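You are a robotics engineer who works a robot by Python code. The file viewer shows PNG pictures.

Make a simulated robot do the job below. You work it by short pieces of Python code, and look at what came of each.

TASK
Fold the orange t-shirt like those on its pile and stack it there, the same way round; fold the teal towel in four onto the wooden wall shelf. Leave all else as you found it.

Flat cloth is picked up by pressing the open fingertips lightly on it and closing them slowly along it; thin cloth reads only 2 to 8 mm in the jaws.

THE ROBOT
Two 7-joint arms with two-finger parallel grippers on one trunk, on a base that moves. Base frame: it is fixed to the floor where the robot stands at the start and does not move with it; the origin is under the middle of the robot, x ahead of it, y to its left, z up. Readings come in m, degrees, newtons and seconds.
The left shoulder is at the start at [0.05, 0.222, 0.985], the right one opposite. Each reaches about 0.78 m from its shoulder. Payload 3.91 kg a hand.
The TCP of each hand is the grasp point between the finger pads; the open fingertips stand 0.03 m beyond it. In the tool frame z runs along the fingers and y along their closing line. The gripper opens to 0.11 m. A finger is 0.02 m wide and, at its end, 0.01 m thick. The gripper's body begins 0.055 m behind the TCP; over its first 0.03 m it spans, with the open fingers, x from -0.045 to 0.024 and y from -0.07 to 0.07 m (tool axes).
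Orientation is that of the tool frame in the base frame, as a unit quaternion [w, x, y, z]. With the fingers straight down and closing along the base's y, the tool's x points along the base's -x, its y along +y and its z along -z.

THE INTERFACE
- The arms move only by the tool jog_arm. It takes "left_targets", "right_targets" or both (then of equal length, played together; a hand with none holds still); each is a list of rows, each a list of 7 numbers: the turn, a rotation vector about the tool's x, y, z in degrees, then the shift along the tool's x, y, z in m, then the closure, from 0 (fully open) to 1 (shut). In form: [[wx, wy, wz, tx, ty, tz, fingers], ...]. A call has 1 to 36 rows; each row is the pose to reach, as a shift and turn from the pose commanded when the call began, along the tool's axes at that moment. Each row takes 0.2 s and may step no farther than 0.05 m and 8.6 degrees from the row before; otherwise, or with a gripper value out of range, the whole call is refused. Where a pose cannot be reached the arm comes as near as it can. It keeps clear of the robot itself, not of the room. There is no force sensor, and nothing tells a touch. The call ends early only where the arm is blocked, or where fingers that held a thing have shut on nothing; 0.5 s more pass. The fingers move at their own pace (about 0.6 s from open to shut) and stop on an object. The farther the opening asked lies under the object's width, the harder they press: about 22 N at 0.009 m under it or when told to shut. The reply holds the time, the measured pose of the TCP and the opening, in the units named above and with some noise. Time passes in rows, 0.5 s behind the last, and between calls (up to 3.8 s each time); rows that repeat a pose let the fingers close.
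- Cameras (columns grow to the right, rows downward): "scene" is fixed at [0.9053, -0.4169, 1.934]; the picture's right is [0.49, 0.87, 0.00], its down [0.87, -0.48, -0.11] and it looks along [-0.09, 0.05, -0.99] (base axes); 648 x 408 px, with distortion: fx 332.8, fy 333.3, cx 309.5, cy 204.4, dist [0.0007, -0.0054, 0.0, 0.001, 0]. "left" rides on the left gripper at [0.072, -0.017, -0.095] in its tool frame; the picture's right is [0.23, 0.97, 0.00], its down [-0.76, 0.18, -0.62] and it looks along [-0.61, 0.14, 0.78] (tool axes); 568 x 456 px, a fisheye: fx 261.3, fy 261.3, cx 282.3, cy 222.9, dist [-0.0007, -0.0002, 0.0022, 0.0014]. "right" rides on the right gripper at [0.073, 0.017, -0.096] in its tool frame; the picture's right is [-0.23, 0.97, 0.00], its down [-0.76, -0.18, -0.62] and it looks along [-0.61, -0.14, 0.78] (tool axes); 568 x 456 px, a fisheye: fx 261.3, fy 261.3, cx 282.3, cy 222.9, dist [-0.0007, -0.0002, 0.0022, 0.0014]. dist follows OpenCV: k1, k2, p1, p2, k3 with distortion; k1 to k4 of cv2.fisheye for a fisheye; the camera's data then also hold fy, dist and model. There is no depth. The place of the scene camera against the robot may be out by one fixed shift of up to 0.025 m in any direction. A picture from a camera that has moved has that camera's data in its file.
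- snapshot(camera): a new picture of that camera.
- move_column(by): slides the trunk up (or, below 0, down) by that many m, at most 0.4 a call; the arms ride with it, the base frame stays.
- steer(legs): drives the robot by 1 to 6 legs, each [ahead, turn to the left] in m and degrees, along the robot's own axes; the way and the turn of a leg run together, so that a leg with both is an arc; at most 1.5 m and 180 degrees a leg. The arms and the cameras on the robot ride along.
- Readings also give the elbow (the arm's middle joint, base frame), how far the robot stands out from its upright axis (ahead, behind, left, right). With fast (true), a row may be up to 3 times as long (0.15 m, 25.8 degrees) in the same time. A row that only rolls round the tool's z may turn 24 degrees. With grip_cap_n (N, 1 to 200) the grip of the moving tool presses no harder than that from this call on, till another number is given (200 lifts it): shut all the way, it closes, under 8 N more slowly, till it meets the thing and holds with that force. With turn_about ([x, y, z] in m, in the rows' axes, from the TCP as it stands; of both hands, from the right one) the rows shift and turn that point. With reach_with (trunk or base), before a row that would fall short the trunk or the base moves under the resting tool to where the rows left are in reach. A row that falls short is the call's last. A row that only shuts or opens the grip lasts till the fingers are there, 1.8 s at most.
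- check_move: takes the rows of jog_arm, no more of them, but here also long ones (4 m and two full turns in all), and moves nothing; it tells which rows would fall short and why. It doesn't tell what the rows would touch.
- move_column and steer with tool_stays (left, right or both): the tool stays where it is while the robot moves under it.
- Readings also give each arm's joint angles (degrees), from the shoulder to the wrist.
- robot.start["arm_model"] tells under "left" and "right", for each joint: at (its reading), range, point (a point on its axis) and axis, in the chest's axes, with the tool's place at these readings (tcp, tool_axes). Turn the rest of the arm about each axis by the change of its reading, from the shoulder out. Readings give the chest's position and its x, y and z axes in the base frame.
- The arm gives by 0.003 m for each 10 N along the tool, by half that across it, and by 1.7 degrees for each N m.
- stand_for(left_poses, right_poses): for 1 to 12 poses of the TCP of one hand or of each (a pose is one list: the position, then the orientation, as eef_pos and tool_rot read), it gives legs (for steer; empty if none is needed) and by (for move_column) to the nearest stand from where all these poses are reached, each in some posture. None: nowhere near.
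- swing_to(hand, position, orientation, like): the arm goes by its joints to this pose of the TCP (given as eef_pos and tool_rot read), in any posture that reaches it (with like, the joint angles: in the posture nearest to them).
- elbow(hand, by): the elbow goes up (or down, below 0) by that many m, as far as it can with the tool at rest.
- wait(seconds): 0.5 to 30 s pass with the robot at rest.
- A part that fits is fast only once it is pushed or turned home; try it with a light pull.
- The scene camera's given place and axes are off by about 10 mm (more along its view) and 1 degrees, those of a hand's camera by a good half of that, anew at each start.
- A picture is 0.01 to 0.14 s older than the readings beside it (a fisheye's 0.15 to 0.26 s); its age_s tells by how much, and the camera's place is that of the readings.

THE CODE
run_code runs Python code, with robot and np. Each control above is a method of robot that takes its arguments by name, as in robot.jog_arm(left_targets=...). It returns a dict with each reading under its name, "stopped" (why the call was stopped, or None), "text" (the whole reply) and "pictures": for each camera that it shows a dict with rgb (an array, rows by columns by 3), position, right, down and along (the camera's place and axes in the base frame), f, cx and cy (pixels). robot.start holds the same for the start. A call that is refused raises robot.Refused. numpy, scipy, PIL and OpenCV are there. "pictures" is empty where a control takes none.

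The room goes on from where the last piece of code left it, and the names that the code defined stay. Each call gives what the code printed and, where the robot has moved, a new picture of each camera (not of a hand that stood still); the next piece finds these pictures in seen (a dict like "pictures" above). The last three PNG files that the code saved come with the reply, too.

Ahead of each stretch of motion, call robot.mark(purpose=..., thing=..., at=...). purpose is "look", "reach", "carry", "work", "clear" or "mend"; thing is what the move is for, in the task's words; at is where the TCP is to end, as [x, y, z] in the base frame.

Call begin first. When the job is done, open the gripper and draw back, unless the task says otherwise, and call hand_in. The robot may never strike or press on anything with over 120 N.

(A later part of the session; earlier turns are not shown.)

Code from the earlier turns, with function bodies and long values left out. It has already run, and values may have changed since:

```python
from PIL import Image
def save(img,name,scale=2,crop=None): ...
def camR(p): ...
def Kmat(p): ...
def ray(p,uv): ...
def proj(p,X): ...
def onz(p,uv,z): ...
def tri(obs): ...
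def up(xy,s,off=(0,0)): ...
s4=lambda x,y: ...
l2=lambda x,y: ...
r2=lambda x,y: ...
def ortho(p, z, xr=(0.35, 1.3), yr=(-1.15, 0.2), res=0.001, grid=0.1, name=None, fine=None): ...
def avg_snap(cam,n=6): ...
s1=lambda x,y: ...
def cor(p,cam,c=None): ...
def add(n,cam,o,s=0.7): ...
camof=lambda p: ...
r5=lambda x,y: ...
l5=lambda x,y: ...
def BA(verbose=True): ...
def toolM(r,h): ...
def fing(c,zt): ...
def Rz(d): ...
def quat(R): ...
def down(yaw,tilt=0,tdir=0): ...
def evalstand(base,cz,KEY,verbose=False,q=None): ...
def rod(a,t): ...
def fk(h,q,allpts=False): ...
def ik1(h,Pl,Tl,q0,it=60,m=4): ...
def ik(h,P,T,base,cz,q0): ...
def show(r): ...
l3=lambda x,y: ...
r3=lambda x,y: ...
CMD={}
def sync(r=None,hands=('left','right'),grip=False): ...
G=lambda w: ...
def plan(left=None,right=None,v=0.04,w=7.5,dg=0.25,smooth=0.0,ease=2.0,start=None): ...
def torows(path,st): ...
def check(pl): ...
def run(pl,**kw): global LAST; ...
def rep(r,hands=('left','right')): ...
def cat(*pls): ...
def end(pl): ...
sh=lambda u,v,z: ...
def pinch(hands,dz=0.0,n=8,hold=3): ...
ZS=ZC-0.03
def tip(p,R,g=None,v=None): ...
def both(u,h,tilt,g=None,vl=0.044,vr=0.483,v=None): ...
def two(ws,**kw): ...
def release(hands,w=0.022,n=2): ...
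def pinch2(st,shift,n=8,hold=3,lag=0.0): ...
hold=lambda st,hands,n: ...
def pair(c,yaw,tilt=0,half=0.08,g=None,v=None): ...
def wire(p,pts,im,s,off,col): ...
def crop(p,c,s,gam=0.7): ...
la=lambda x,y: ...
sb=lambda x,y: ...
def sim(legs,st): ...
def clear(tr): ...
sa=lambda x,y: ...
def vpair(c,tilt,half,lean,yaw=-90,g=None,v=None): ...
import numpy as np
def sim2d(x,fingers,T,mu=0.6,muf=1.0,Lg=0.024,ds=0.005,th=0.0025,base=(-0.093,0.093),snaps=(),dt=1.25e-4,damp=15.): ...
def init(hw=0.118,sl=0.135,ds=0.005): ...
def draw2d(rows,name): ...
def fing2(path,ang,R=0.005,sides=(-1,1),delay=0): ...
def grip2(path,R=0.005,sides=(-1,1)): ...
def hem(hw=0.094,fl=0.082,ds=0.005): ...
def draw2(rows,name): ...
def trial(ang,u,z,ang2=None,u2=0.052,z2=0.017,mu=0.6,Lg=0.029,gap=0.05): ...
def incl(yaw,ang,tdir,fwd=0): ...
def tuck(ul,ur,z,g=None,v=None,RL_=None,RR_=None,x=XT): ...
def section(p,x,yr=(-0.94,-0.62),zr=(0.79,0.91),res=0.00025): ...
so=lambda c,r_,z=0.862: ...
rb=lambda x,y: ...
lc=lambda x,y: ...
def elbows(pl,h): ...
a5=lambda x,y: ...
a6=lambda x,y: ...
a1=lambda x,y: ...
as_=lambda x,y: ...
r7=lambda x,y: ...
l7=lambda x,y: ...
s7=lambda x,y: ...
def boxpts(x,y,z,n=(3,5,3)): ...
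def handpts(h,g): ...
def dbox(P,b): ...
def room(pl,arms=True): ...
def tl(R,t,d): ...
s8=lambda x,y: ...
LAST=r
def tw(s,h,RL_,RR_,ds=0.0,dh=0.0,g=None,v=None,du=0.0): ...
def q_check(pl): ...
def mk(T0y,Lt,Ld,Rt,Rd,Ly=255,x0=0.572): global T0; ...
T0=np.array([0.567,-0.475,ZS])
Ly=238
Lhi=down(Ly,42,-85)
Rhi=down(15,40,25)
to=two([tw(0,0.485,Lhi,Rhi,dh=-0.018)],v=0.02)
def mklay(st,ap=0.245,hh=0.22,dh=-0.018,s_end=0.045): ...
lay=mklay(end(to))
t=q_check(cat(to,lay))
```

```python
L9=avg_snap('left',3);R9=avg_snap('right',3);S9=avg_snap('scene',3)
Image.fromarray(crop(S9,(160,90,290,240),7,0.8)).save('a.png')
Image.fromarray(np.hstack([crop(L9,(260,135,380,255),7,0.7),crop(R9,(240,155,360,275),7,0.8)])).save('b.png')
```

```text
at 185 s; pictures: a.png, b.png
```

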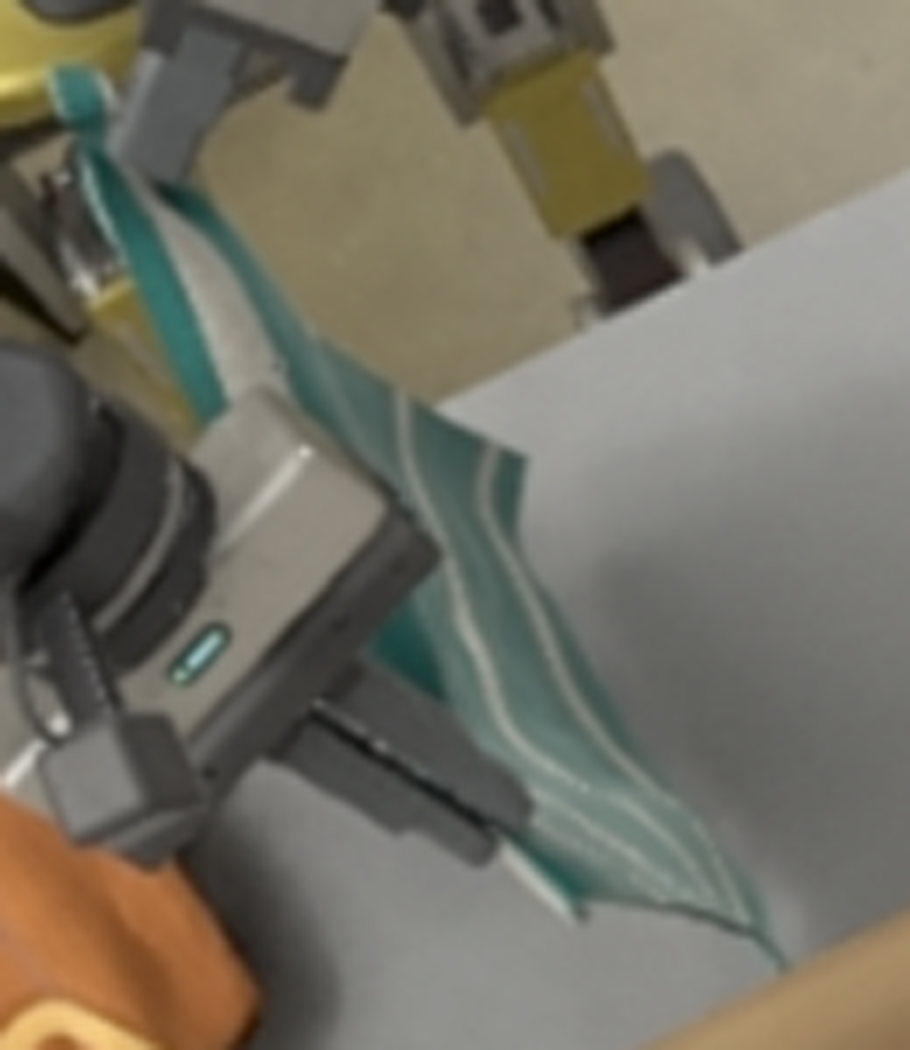

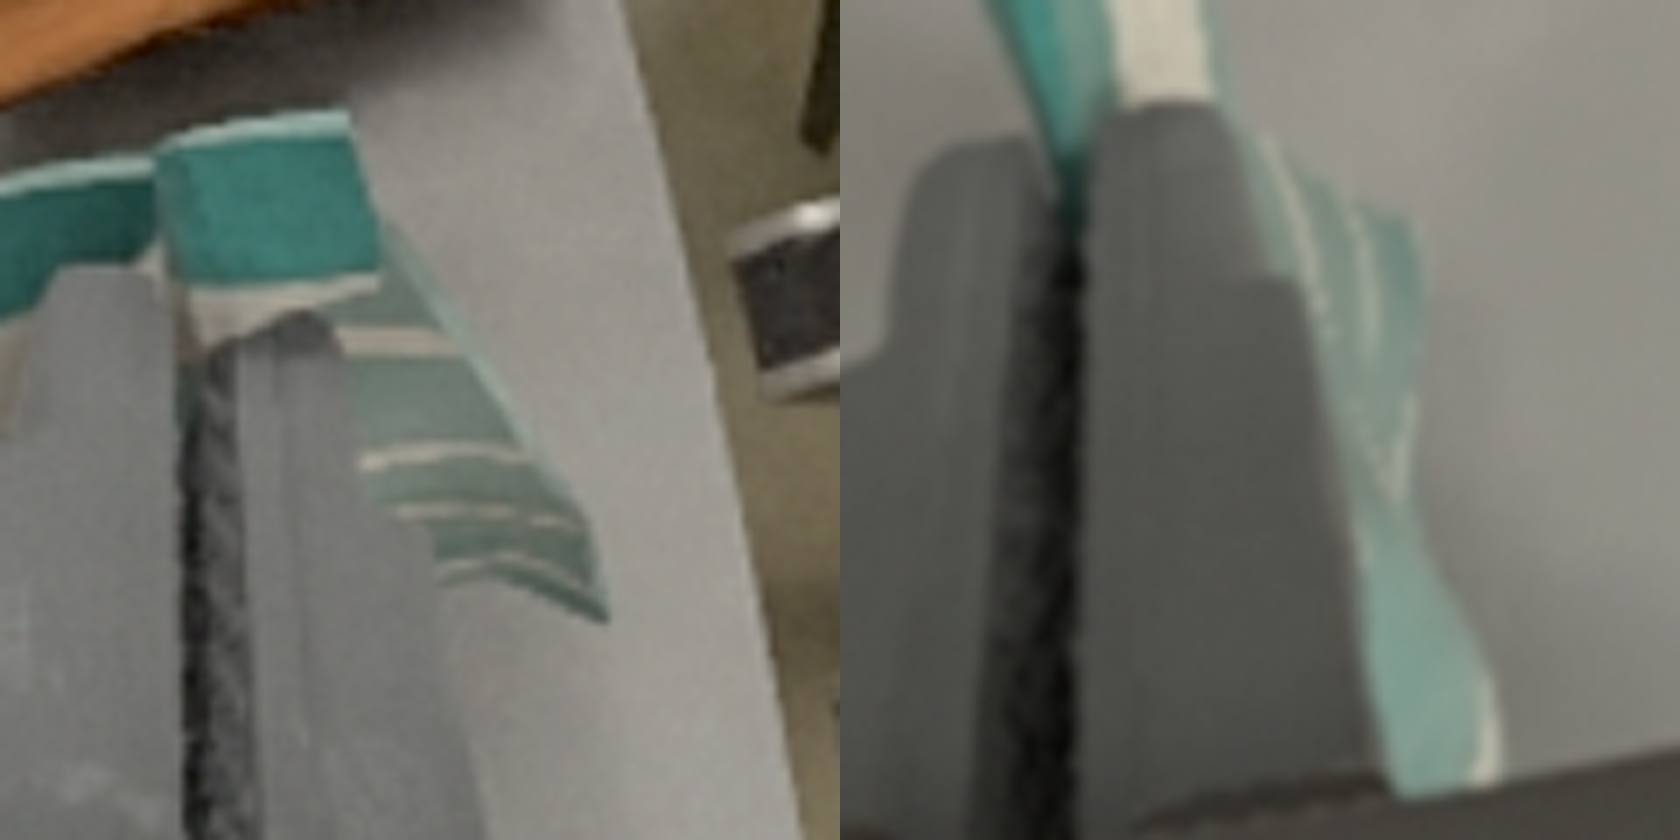

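```python
L9c=cor(L9,'left');R9c=cor(R9,'right');S9c=cor(S9,'scene')
s9=lambda x,y:(S9c,up((x,y),7,(160,90)));l9=lambda x,y:(L9c,up((x,y),7,(260,135)));r9=lambda x,y:(R9c,up((x-840,y),7,(240,155)))
print('near',*tri([s9(528,455),l9(609,622)]));print('near st5',*tri([s9(494,447),l9(597,585)]));print('near st4',*tri([s9(402,393),l9(585,523)]))
print('far',*tri([s9(792,975),r9(1415,215)]));print('A tip',*tri([s9(55,72),l9(348,112)]))
for z in(0.81,0.82,0.83,0.84): print(z,onz(R9c,r9(1415,215)[1],z),onz(S9c,s9(792,975)[1],z))
```

```text
near [ 0.5472 -0.4524  0.8273] [0.0022, 0.0022]
near st5 [ 0.5474 -0.4633  0.8616] [0.003, 0.003]
near st4 [ 0.5439 -0.4775  0.9678] [0.0013, 0.0013]
far [ 0.8333 -0.4596  0.8818] [0.0021, 0.0021]
A tip [ 0.545  -0.4887  1.3055] [0.0015, 0.0015]
0.81 [ 0.8435 -0.4522  0.81  ] [ 0.8265 -0.4626  0.81  ]
0.82 [ 0.8423 -0.4535  0.82  ] [ 0.8273 -0.462   0.82  ]
0.83 [ 0.8411 -0.4547  0.83  ] [ 0.828  -0.4613  0.83  ]
0.84 [ 0.8399 -0.456   0.84  ] [ 0.8288 -0.4607  0.84  ]
at 185 s; pictures: none, as the robot has not moved
```

```python
dh=-0.018
h1=two([tw(0.03,0.452,Lhi,Rhi,dh=dh),tw(0.145,0.34,down(Ly-3,27,-85),down(18,38,22),dh=dh),tw(0.262,0.215,down(Ly-8,12,-90),down(20,39,28),dh=dh)],v=0.022,smooth=0.4)
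t=q_check(h1);print(t);room(h1)
if 'every row' in t:
    robot.mark(purpose='work',thing='teal towel',at=h1['left'][-1][0].tolist())
    r=run(h1)
    Lx=avg_snap('left',3);Rx=avg_snap('right',3);Sx=avg_snap('scene',3)
    kw=dict(xr=(0.48,0.9),yr=(-0.55,-0.13),res=0.0008,grid=0.05)
    Image.fromarray(np.hstack([ortho(cor(Sx,'scene'),0.803,**kw),ortho(cor(Lx,'left'),0.803,**kw),ortho(cor(Rx,'right'),0.803,**kw)])).save('a.png')
```

```text
every row is in reach
left {'shelf': (0.196, 'body', 19), 'wall': (0.434, 'body', 18), 'shirt': (0.423, 'finger', 8), 'table': (0.282, 'body', 19)}
right {'shelf': (0.043, 'cam', 18), 'wall': (0.281, 'cam', 19), 'shirt': (0.242, 'arm', 19), 'table': (0.23, 'body', 19)}
left at [ 0.5773 -0.2067  1.0462] err mm [ 0.2  0.3 -0.1] deg 0.27 w 0.0033 q [115, 83, -100, 133, -70, 89, -78] elb [0.384, 0.043, 1.185]
right at [ 0.7777 -0.2306  1.0228] err mm [ 0.5 -0.2  0.5] deg 0.20 w 0.0039 q [93, -23, -93, 56, -118, 64, 66] elb [0.59, -0.564, 1.177]
t 189.1 chest [0.275, -0.4709, 1.164]
at 190 s; pictures: scene, right, left, a.png
```

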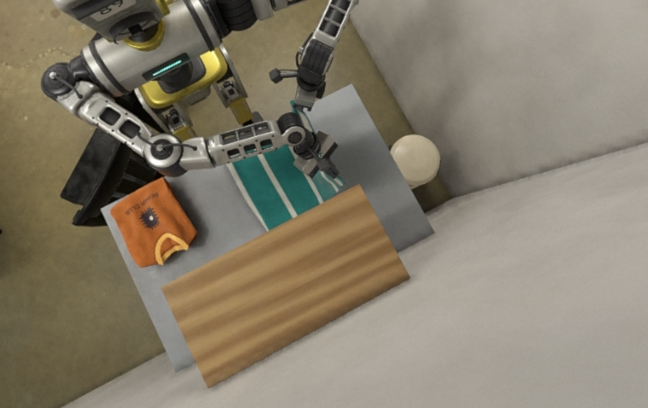

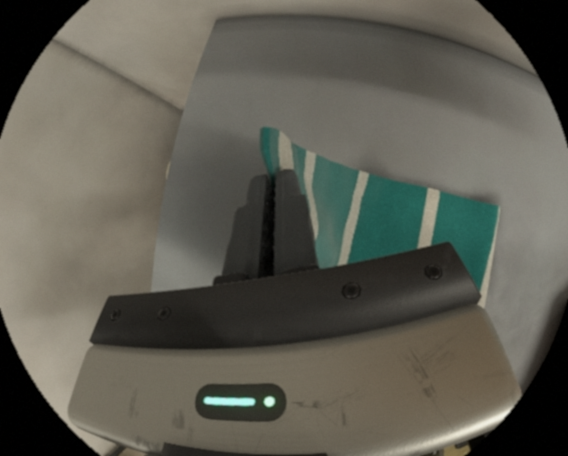

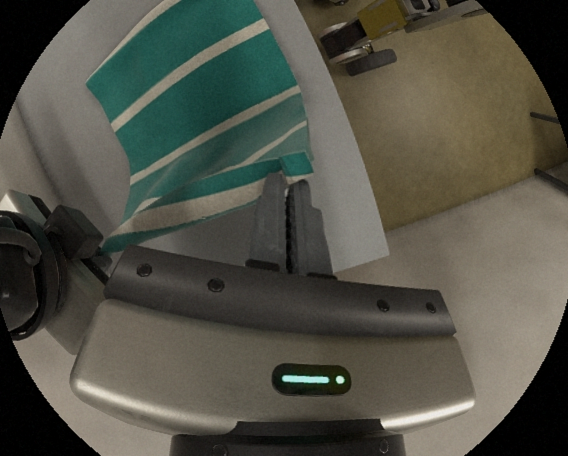

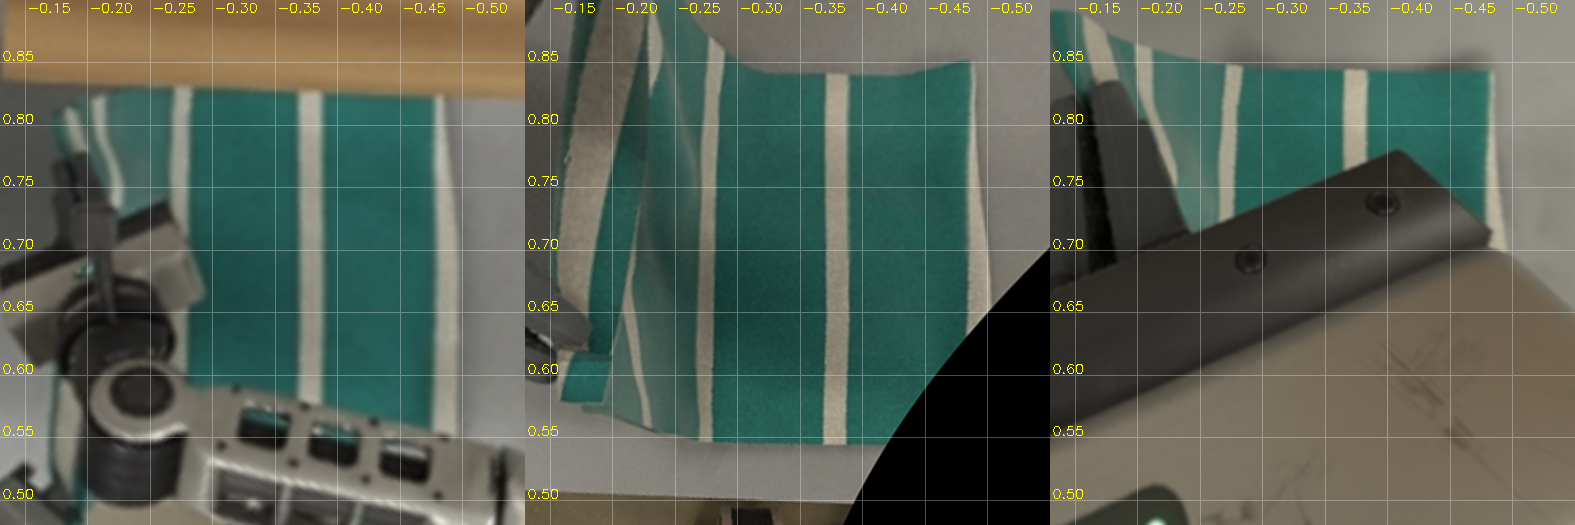

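```python
Image.fromarray(crop(Lx,(70,0,230,140),7,0.7)).save('a.png')
Image.fromarray(np.hstack([crop(Rx,(420,170,540,310),6,0.8),crop(Sx,(200,140,290,245),8,0.8)])).save('b.png')
Lc=cor(Lx,'left');Rc=cor(Rx,'right');Sc=cor(Sx,'scene')
print(tri([(Lc,(86,83)),(Rc,(499,207))]))
```

```text
(array([ 0.8405, -0.4773,  0.8131]), [0.0006, 0.0006])
at 190 s; pictures: a.png, b.png
```

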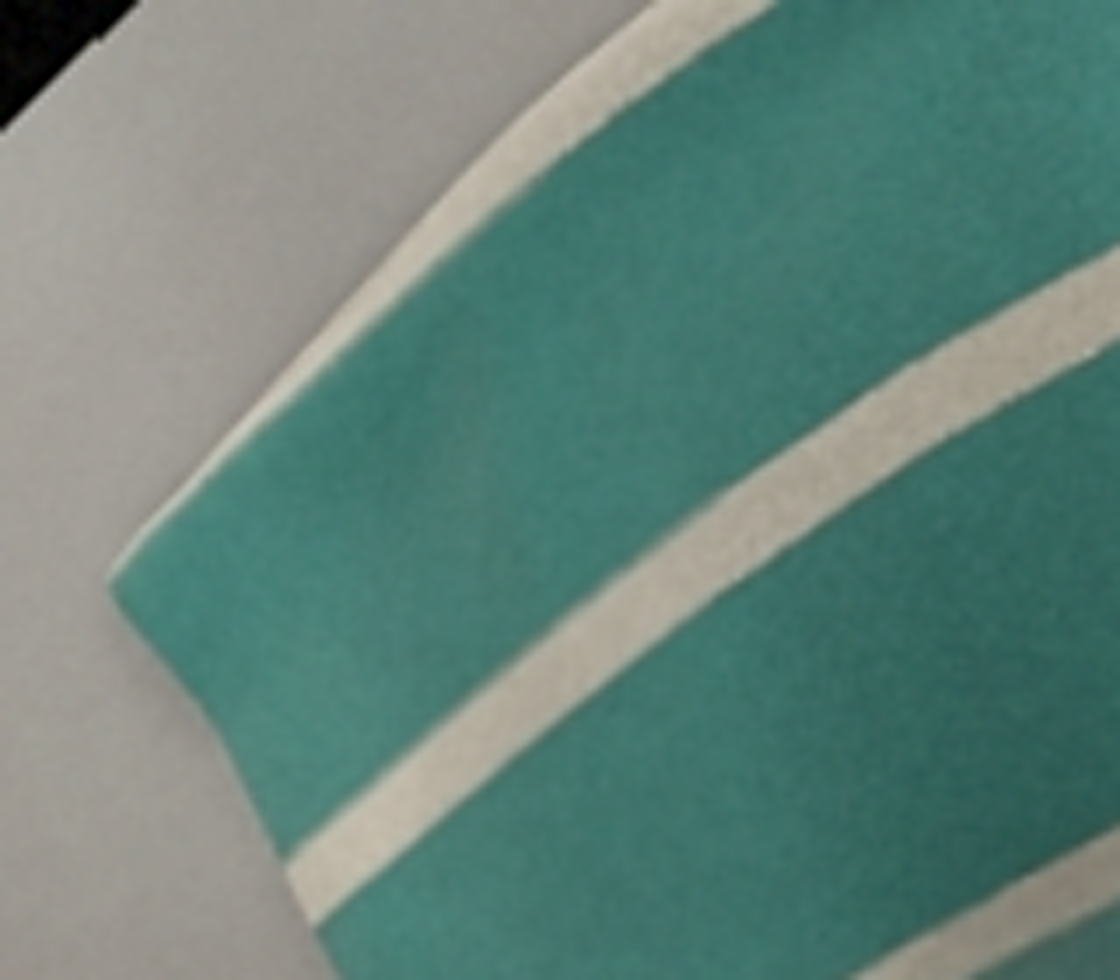

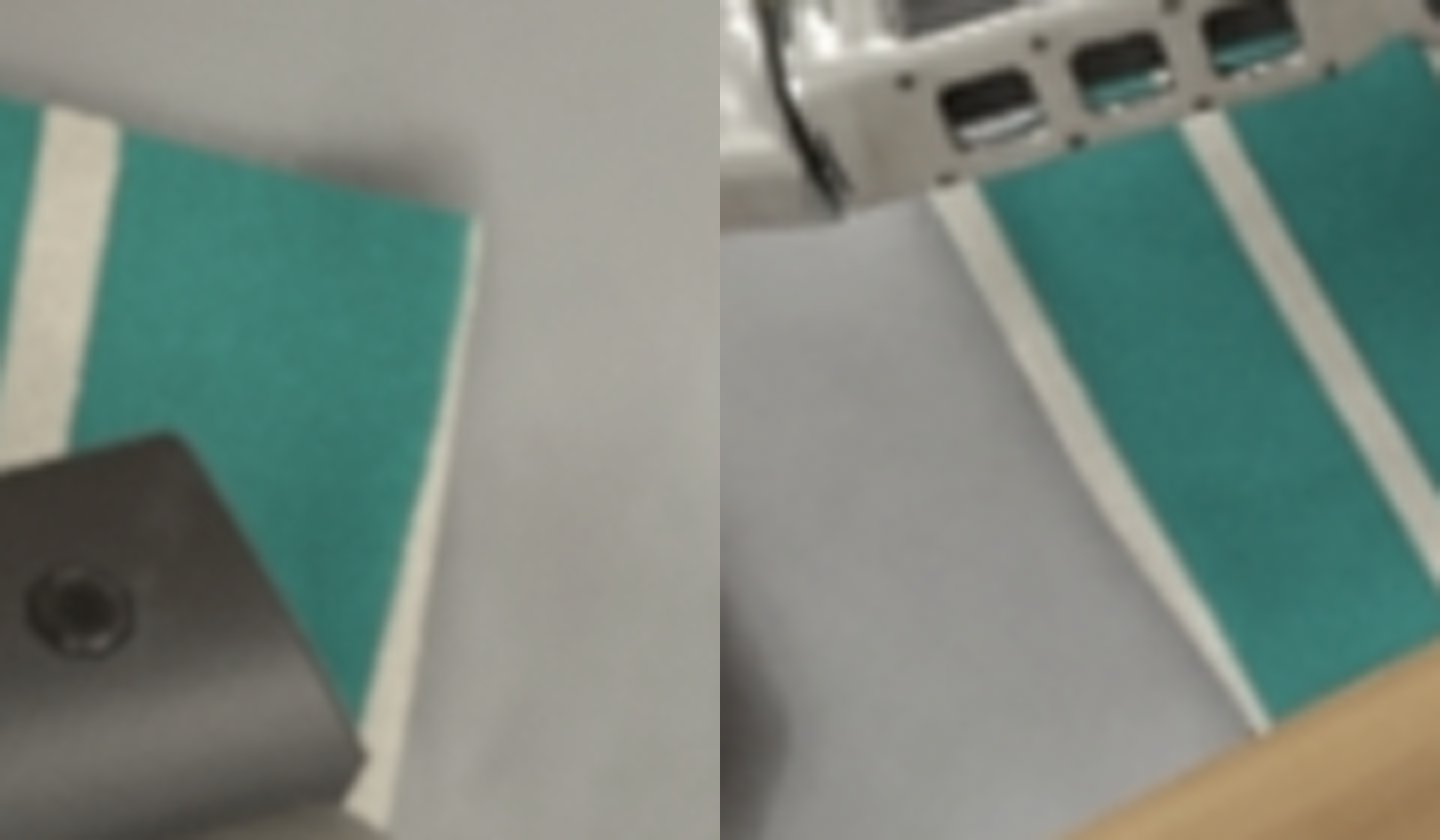

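```python
import inspect
ps=avg_snap('scene',6); pl_=avg_snap('left',4); pr_=avg_snap('right',4)
print(type(ps), ps.keys() if isinstance(ps,dict) else '')
from PIL import Image
Image.fromarray(np.clip(ps['rgb'],0,255).astype(np.uint8)).resize((1296,816),Image.LANCZOS).save('s.png')
Image.fromarray(np.clip(pl_['rgb'],0,255).astype(np.uint8)).resize((1136,912),Image.LANCZOS).save('l.png')
Image.fromarray(np.clip(pr_['rgb'],0,255).astype(np.uint8)).resize((1136,912),Image.LANCZOS).save('r.png')
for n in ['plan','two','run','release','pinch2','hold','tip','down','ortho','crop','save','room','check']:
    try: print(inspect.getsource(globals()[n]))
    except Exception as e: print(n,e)
```

```text
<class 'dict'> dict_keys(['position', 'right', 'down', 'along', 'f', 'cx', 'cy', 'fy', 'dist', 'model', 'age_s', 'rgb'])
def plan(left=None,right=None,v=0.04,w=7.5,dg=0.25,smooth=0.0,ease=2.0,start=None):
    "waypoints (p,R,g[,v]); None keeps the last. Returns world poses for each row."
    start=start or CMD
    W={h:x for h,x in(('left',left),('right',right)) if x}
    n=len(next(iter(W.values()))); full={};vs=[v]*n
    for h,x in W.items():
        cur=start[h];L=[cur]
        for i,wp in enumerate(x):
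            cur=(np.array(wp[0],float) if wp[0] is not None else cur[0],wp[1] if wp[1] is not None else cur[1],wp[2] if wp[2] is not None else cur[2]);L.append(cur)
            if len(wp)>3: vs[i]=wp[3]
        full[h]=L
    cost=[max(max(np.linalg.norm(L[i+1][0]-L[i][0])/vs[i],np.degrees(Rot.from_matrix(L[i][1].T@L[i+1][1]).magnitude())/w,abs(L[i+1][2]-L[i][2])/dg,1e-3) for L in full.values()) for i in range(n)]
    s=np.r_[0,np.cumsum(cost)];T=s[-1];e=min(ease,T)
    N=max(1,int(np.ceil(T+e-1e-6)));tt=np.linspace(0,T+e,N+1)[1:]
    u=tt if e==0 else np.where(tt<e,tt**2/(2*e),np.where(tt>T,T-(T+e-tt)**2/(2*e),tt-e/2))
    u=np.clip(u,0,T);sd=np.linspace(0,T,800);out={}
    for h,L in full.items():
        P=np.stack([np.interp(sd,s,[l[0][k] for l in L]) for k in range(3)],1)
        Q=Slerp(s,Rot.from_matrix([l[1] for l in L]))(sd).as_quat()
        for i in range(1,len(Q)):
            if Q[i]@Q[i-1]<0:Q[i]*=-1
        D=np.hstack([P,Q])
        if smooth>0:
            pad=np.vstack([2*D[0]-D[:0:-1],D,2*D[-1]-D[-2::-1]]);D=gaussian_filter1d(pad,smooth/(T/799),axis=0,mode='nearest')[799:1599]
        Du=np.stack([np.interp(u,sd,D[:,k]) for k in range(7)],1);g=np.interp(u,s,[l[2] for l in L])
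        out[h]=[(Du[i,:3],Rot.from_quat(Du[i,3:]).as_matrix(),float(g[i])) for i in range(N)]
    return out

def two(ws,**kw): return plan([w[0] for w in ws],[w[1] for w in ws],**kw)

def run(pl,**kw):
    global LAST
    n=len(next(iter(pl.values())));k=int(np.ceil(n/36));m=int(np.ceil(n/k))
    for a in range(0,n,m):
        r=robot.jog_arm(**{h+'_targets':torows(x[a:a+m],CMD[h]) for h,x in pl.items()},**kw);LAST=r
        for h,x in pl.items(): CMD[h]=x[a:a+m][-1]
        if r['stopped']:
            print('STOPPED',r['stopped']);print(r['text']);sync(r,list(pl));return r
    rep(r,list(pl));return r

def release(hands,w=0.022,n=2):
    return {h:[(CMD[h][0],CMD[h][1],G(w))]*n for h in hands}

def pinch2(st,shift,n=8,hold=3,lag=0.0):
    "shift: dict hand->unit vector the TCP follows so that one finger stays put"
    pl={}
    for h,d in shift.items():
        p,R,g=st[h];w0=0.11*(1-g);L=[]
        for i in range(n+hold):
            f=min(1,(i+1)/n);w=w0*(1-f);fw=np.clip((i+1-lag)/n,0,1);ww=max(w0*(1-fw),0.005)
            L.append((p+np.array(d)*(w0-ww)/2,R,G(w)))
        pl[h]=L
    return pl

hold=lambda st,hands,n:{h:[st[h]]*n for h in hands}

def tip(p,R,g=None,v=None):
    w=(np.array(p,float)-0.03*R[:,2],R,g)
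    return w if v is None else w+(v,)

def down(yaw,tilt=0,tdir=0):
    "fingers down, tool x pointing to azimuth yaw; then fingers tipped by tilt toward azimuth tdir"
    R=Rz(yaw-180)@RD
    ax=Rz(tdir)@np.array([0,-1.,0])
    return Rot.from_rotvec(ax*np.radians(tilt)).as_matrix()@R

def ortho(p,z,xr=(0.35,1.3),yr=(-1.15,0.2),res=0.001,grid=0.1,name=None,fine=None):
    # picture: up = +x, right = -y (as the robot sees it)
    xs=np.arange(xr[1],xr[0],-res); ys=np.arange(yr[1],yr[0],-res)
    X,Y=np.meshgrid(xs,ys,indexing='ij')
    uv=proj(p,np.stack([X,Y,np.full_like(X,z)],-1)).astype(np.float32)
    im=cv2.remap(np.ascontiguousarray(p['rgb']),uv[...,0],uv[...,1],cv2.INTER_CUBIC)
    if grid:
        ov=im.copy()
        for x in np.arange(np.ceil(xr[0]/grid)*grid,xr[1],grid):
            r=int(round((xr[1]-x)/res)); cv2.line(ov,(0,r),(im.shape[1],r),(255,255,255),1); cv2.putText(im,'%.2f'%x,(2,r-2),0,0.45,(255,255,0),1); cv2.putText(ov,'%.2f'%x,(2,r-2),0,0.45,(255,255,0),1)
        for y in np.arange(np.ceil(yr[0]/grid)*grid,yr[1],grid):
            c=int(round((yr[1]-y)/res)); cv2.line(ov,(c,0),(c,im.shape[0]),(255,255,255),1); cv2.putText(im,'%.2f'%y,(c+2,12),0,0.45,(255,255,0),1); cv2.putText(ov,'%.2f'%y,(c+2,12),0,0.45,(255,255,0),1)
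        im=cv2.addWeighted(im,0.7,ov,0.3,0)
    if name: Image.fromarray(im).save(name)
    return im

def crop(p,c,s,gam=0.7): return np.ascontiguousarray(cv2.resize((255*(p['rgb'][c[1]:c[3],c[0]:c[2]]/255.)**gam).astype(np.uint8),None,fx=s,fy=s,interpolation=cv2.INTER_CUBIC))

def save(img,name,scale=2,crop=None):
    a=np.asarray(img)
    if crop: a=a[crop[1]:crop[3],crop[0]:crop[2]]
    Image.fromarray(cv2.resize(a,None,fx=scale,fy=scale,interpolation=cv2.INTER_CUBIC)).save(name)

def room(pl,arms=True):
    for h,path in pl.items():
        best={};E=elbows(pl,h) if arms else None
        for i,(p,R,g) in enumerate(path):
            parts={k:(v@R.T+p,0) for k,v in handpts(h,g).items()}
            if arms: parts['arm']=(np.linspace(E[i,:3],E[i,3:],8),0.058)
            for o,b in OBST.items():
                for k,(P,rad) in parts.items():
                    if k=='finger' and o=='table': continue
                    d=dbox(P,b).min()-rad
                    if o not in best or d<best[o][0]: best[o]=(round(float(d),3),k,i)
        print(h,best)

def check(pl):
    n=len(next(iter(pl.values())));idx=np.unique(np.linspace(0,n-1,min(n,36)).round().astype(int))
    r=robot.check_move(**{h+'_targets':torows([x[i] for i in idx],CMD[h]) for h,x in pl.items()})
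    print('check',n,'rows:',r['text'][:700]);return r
at 190 s; pictures: s.png, l.png, r.png
```

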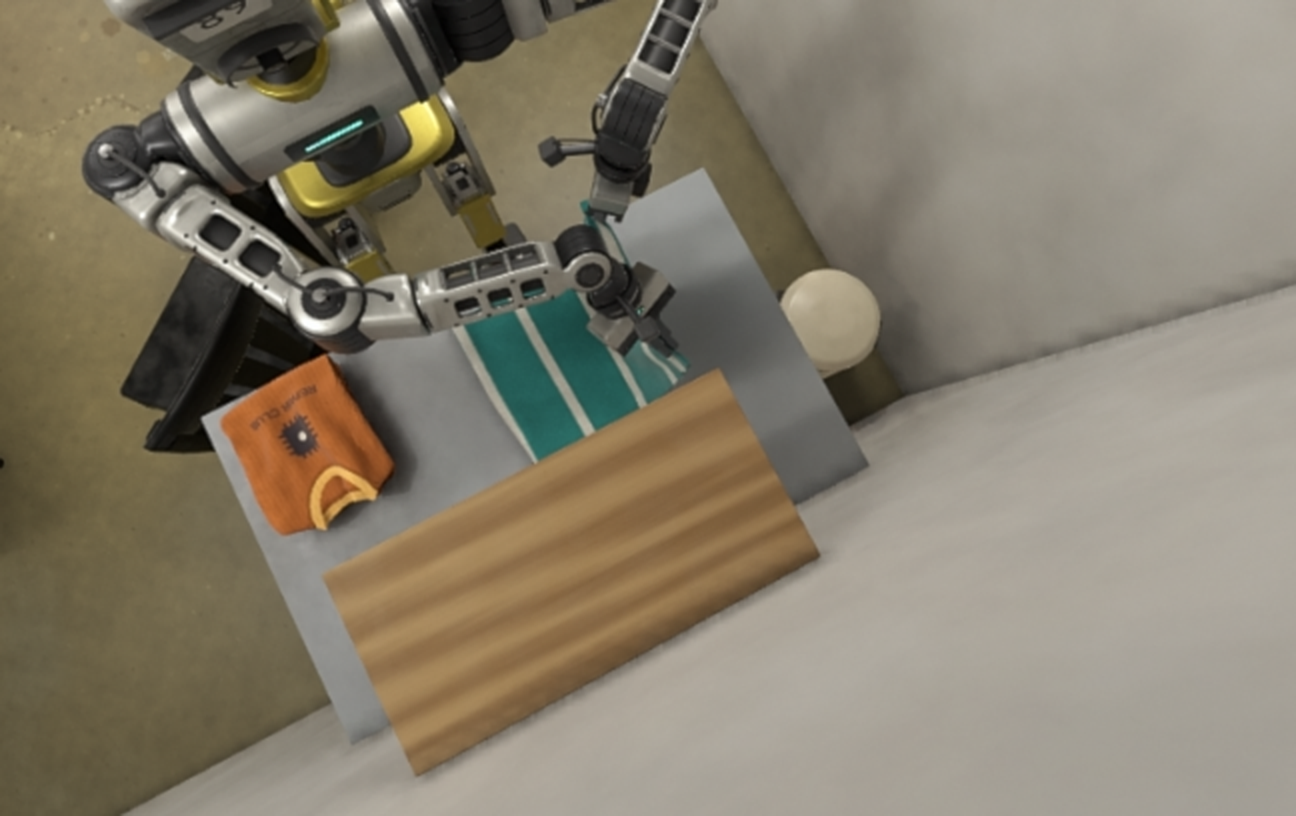

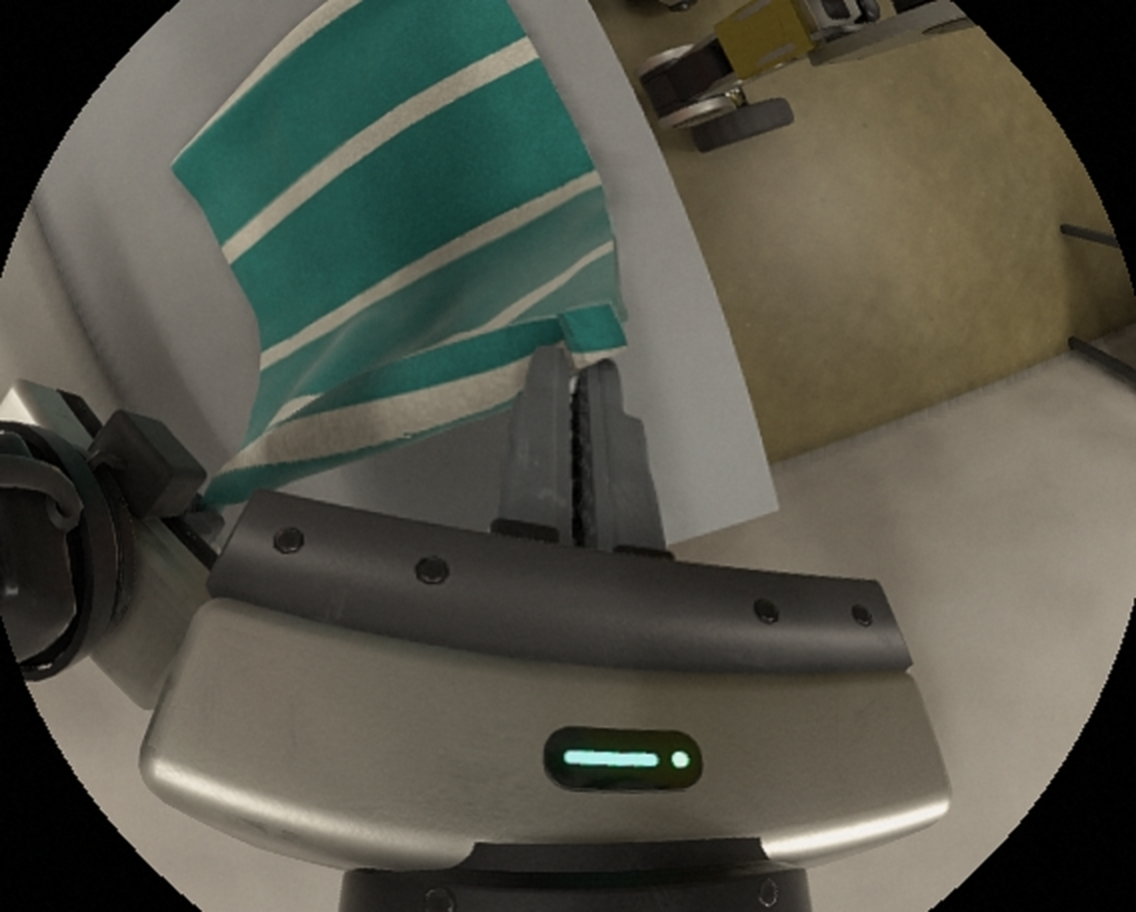

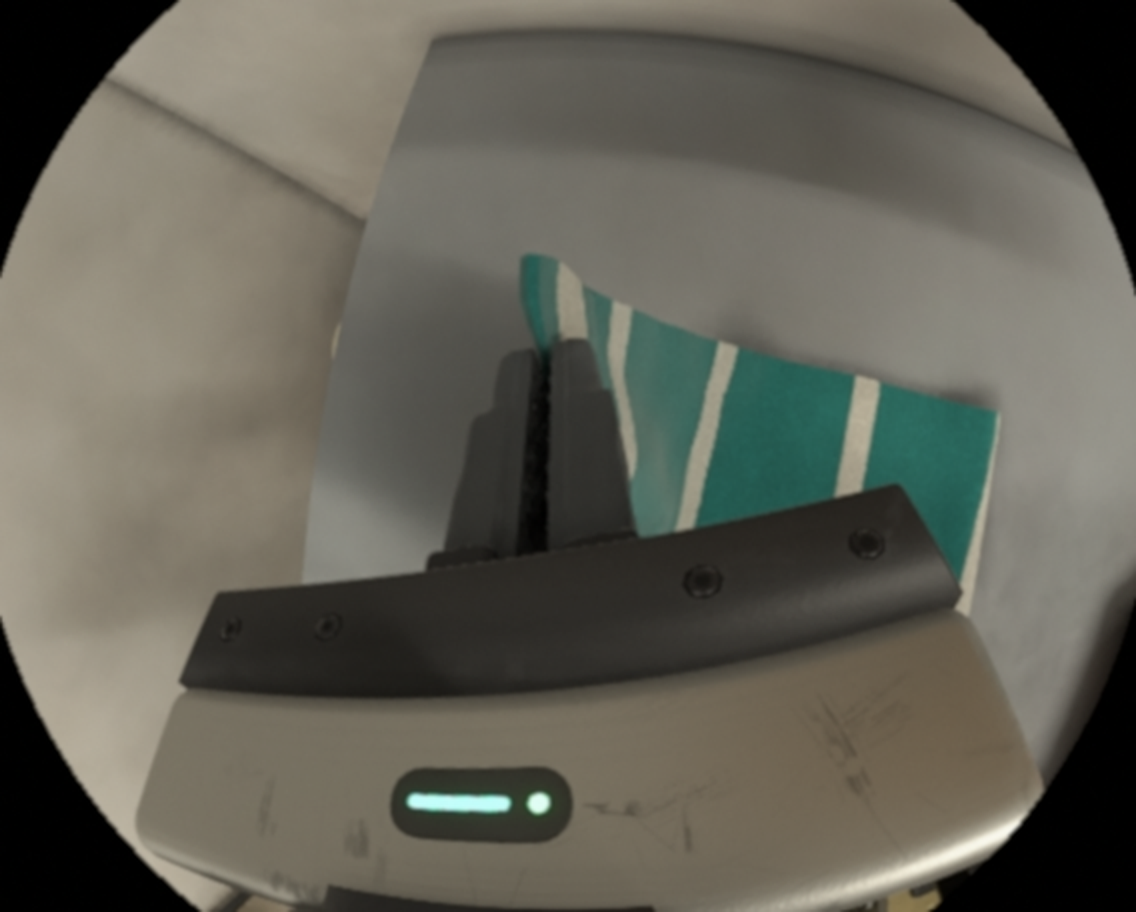

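```python
ws=[tw(0.24,0.30,down(233,20,-88),down(19,39,27),dh=-0.018),tw(0.185,0.375,down(235,30,-87),down(17,40,26),dh=-0.018)]
pl=two(ws,v=0.025,smooth=1.0)
check(pl);room(pl)
print(len(pl['left']))
print(LAST['text'][:1500])
```

```text
check 10 rows: every row is in reach
left {'shelf': (0.196, 'body', 1), 'wall': (0.434, 'body', 0), 'shirt': (0.467, 'finger', 0), 'table': (0.287, 'body', 0)}
right {'shelf': (0.043, 'cam', 1), 'wall': (0.282, 'cam', 2), 'shirt': (0.246, 'arm', 0), 'table': (0.235, 'body', 0)}
10
clock: 189.1
left_eef_pos: [0.5773, -0.2067, 1.0462]
left_tool_rot: [-0.046, -0.421, 0.901, -0.096]
left_grip_width: 0.0033
left_joint angles: [115.2, 83.0, -100.4, 132.8, -70.1, 89.1, -78.1]
left_elbow: [0.384, 0.043, 1.185]
right_eef_pos: [0.7777, -0.2306, 1.0228]
right_tool_rot: [-0.103, 0.928, 0.163, 0.319]
right_grip_width: 0.0039
right_joint angles: [93.1, -22.9, -92.9, 55.6, -117.6, 64.3, 65.7]
right_elbow: [0.59, -0.564, 1.177]
left joints allow a turn about the tool's z of: [90.0, -250.0]
right joints allow a turn about the tool's z of: [110.0, -240.0]
trunk travel left (down, up): [-0.406, 0.077]
robot x, y, heading: [0.2736, -0.4748, -0.7]
stands out: [0.53, 0.29, 0.58, 0.29]
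chest position: [0.275, -0.4709, 1.164]
chest axes: [[0.9999, -0.0142, 0.0], [0.0142, 0.9999, 0.0], [0.0, 0.0, 1.0]]
at 190 s; pictures: scene
```

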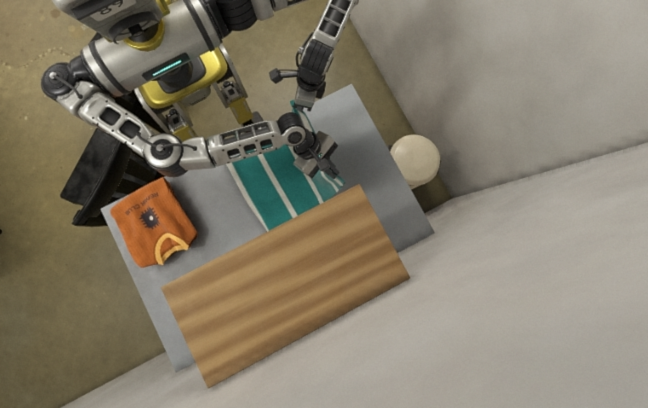

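```python
robot.mark(purpose='mend',thing='teal towel',at=[float(x) for x in end(pl)['left'][0]])
r=run(pl)
ps=avg_snap('scene',6); pl_=avg_snap('left',4); pr_=avg_snap('right',4)
save(crop(ps,(170,60,400,260),1,0.8),'s.png',4)
save(pl_['rgb'],'l.png',2);save(pr_['rgb'],'r.png',2)
```

```text
left at [ 0.5736 -0.2753  1.2028] err mm [ 0.3 -0.1 -0.2] deg 0.33 w 0.0033 q [132, 72, -91, 121, -42, 88, -65] elb [0.416, 0.026, 1.236]
right at [ 0.7738 -0.3073  1.183 ] err mm [ 0.2 -0.4  1. ] deg 0.13 w 0.0039 q [108, -9, -80, 69, -107, 79, 63] elb [0.598, -0.634, 1.259]
t 192.0 chest [0.275, -0.4708, 1.1629]
at 193 s; pictures: scene, right, left, s.png, l.png, r.png
```

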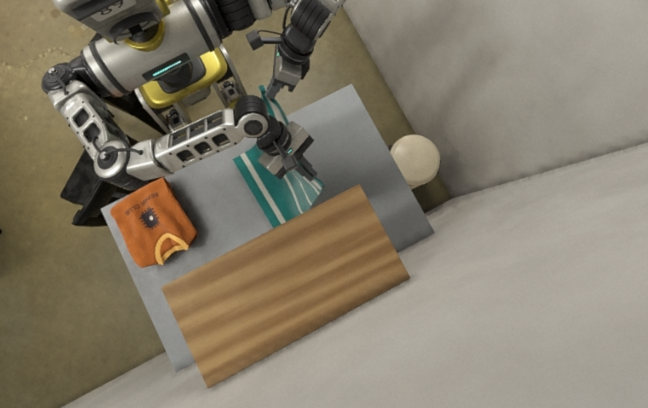

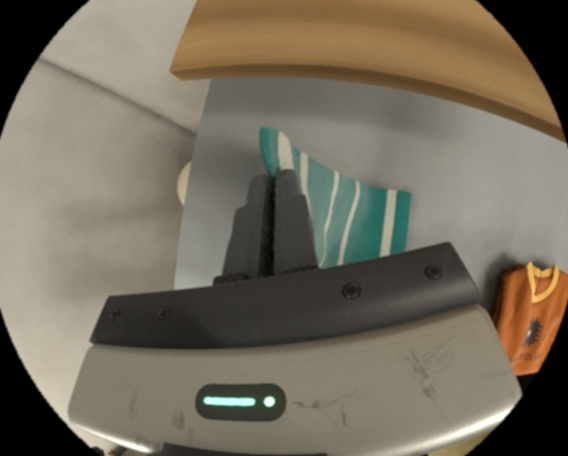

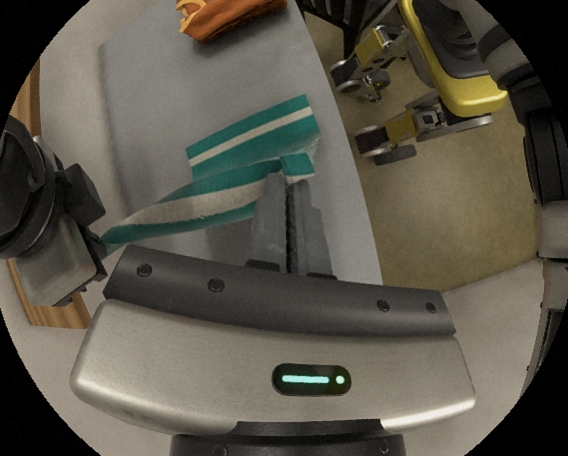

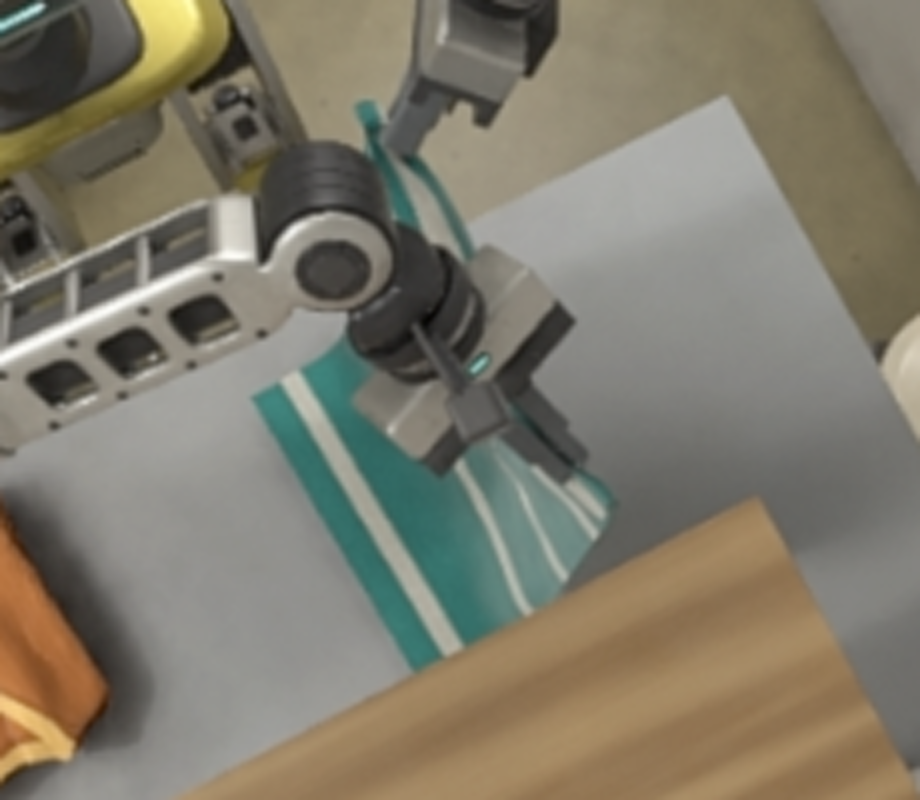

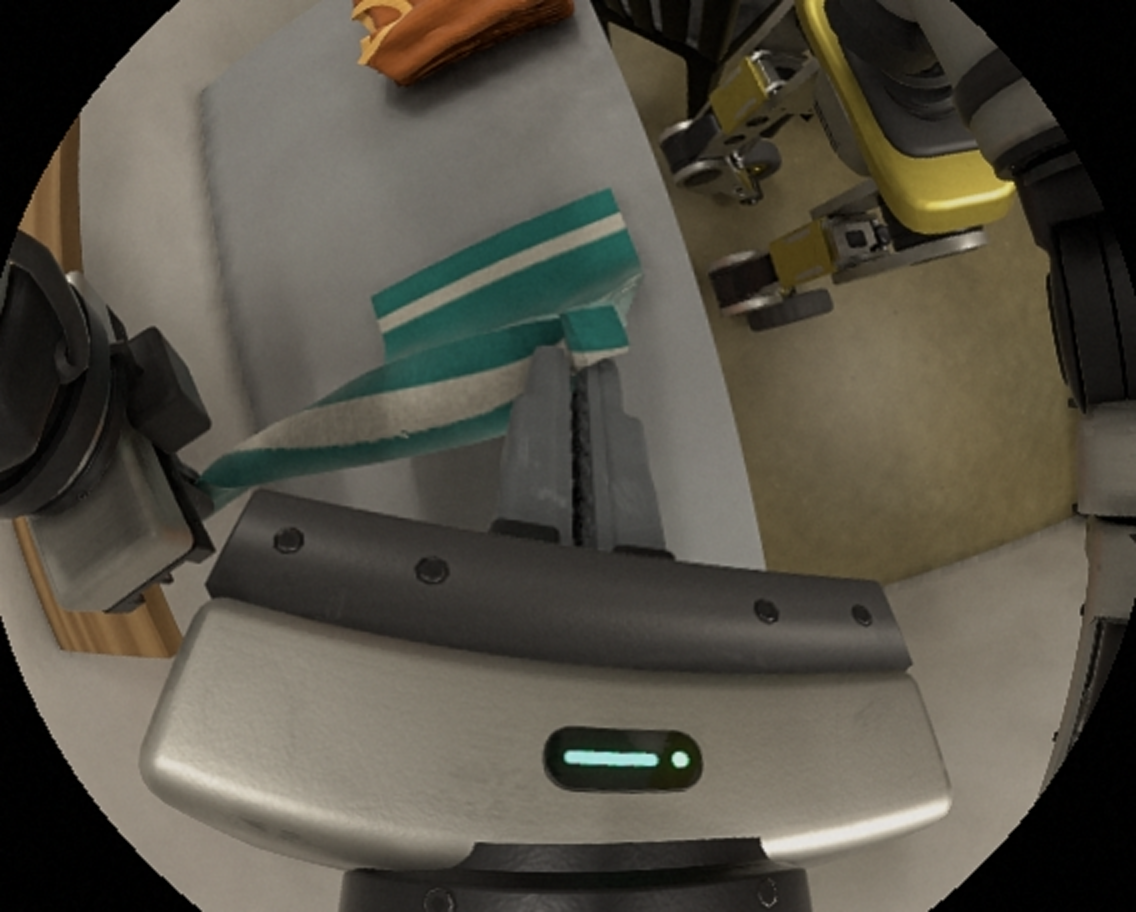

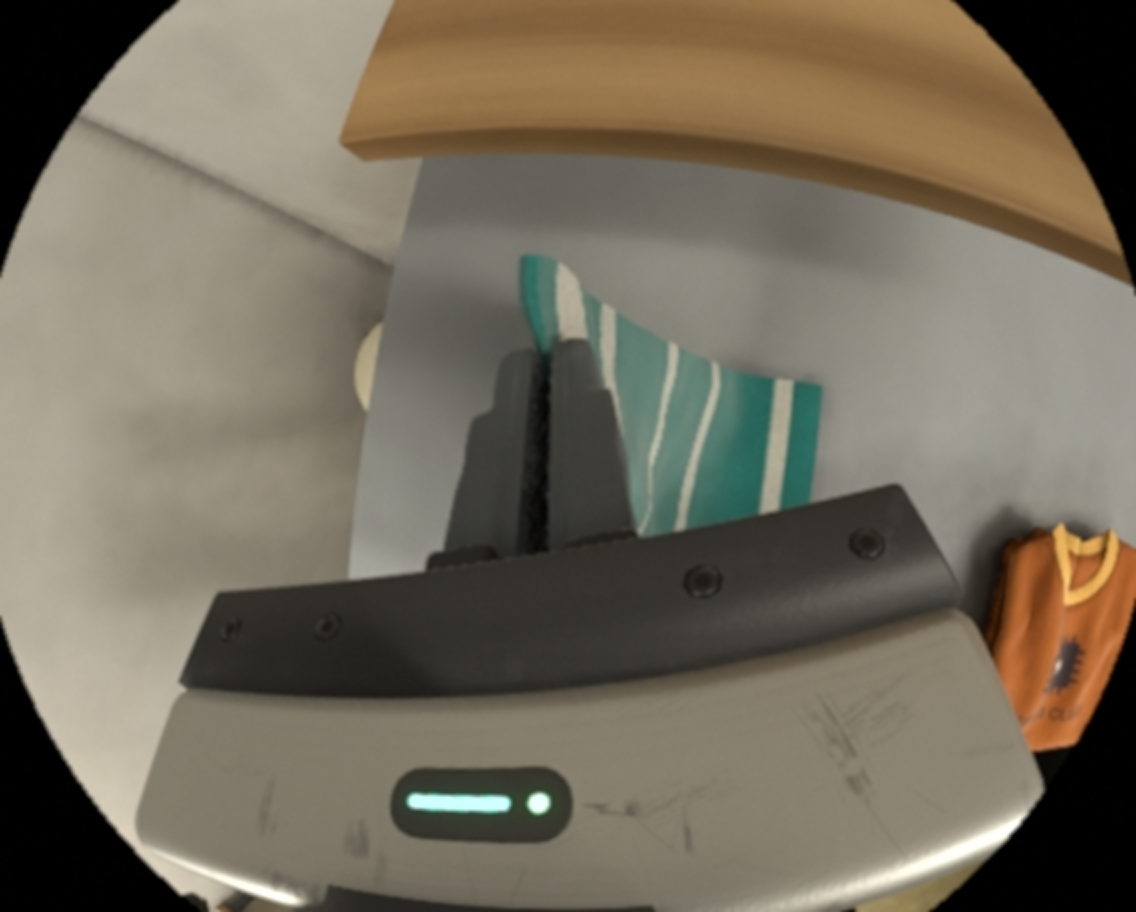

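```python
S,Lc,Rc=cor(ps,'scene'),cor(pl_,'left'),cor(pr_,'right')
print('near corner scene',onz(S,up((252,397),4,(170,60)),0.802),'left',onz(Lc,up((611,188),2),0.802))
print('far corner left',onz(Lc,up((371,297),2),0.802),'right',onz(Rc,up((822,386),2),0.802))
print('edge at shelf scene',onz(S,up((417,671),4,(170,60)),0.802))
print('stripe5 near', onz(S,up((281,382),4,(170,60)),0.802),onz(S,up((300,370),4,(170,60)),0.802))
print('stripe5 far', onz(Rc,up((794,380),2),0.802),onz(Rc,up((777,379),2),0.802))
```

```text
near corner scene [ 0.5479 -0.4658  0.802 ] left [ 0.5473 -0.468   0.802 ]
far corner left [ 0.8452 -0.4626  0.802 ] right [ 0.8481 -0.456   0.802 ]
edge at shelf scene [ 0.8235 -0.4573  0.802 ]
stripe5 near [ 0.5486 -0.4378  0.802 ] [ 0.5474 -0.4186  0.802 ]
stripe5 far [ 0.8495 -0.4276  0.802 ] [ 0.848  -0.4108  0.802 ]
at 193 s; pictures: none, as the robot has not moved
```

```python
ws=[tw(0.225,0.30,down(233,20,-88),down(19,39,27),dh=-0.018,ds=0.004),
    tw(0.262,0.222,down(230,12,-90),down(20,39,28),dh=-0.018,ds=0.0),
    tw(0.245,0.185,down(229,11,-90),down(21,37,28),dh=-0.016,ds=0.008),
    tw(0.15,0.125,down(226,10,-90),down(24,28,26),ds=0.018,dh=-0.009),
    tw(0.068,0.06,down(224,8,-90),down(27,23,28),ds=0.024,dh=0.0)]
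pl=two(ws,v=0.022,smooth=0.6)
check(pl);room(pl)
for a,b in zip(pl['left'],pl['right']): print(np.round(a[0]+0.03*a[1][:,2],3),np.round(b[0]+0.03*b[1][:,2],3))
```

```text
check 22 rows: every row is in reach
left {'shelf': (0.196, 'body', 5), 'wall': (0.434, 'body', 8), 'shirt': (0.215, 'cam', 21), 'table': (0.134, 'body', 21)}
right {'shelf': (0.042, 'cam', 8), 'wall': (0.249, 'cam', 21), 'shirt': (0.163, 'arm', 21), 'table': (0.122, 'body', 21)}
[ 0.574 -0.288  1.172] [ 0.791 -0.296  1.154]
[ 0.574 -0.28   1.159] [ 0.791 -0.288  1.141]
[ 0.575 -0.271  1.14 ] [ 0.792 -0.277  1.122]
[ 0.575 -0.261  1.121] [ 0.792 -0.266  1.103]
[ 0.576 -0.251  1.102] [ 0.793 -0.256  1.084]
[ 0.576 -0.241  1.083] [ 0.793 -0.246  1.065]
[ 0.576 -0.232  1.063] [ 0.793 -0.238  1.045]
[ 0.577 -0.223  1.043] [ 0.794 -0.23   1.025]
[ 0.577 -0.218  1.023] [ 0.794 -0.225  1.006]
[ 0.577 -0.223  1.004] [ 0.794 -0.227  0.987]
[ 0.576 -0.234  0.987] [ 0.793 -0.235  0.971]
[ 0.576 -0.251  0.974] [ 0.793 -0.249  0.959]
[ 0.575 -0.269  0.962] [ 0.792 -0.265  0.949]
[ 0.574 -0.287  0.951] [ 0.792 -0.281  0.939]
[ 0.574 -0.305  0.939] [ 0.791 -0.298  0.929]
[ 0.573 -0.323  0.928] [ 0.79  -0.314  0.919]
[ 0.572 -0.34   0.915] [ 0.79  -0.33   0.908]
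[ 0.572 -0.357  0.902] [ 0.789 -0.345  0.896]
[ 0.571 -0.374  0.888] [ 0.789 -0.361  0.885]
[ 0.57  -0.391  0.875] [ 0.788 -0.376  0.873]
[ 0.57  -0.403  0.865] [ 0.788 -0.388  0.865]
[ 0.57  -0.407  0.862] [ 0.787 -0.391  0.862]
at 193 s; pictures: scene
```

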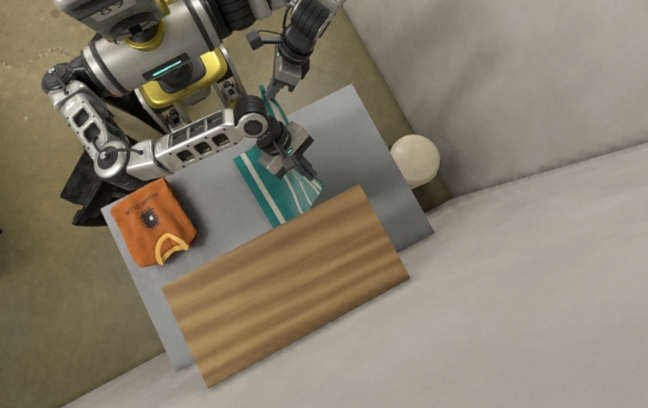

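```python
robot.mark(purpose='work',thing='teal towel',at=[float(x) for x in end(pl)['left'][0]])
r=run(pl)
ps=avg_snap('scene',6); pl_=avg_snap('left',4); pr_=avg_snap('right',4)
save(crop(ps,(170,60,400,260),1,0.8),'s.png',4)
save(pl_['rgb'],'l.png',2);save(pr_['rgb'],'r.png',2)
```

```text
left at [ 0.5698 -0.4032  0.8913] err mm [ 0.2 -0.3 -0.4] deg 0.30 w 0.0033 q [94, 33, -114, 130, -102, 63, -37] elb [0.589, -0.105, 1.176]
right at [ 0.7767 -0.3971  0.8898] err mm [-0.3 -0.2  0.2] deg 0.30 w 0.0039 q [83, 4, -100, 78, -113, 63, 54] elb [0.617, -0.698, 1.125]
t 197.3 chest [0.2751, -0.4709, 1.1646]
at 198 s; pictures: scene, right, left, s.png, l.png, r.png
```

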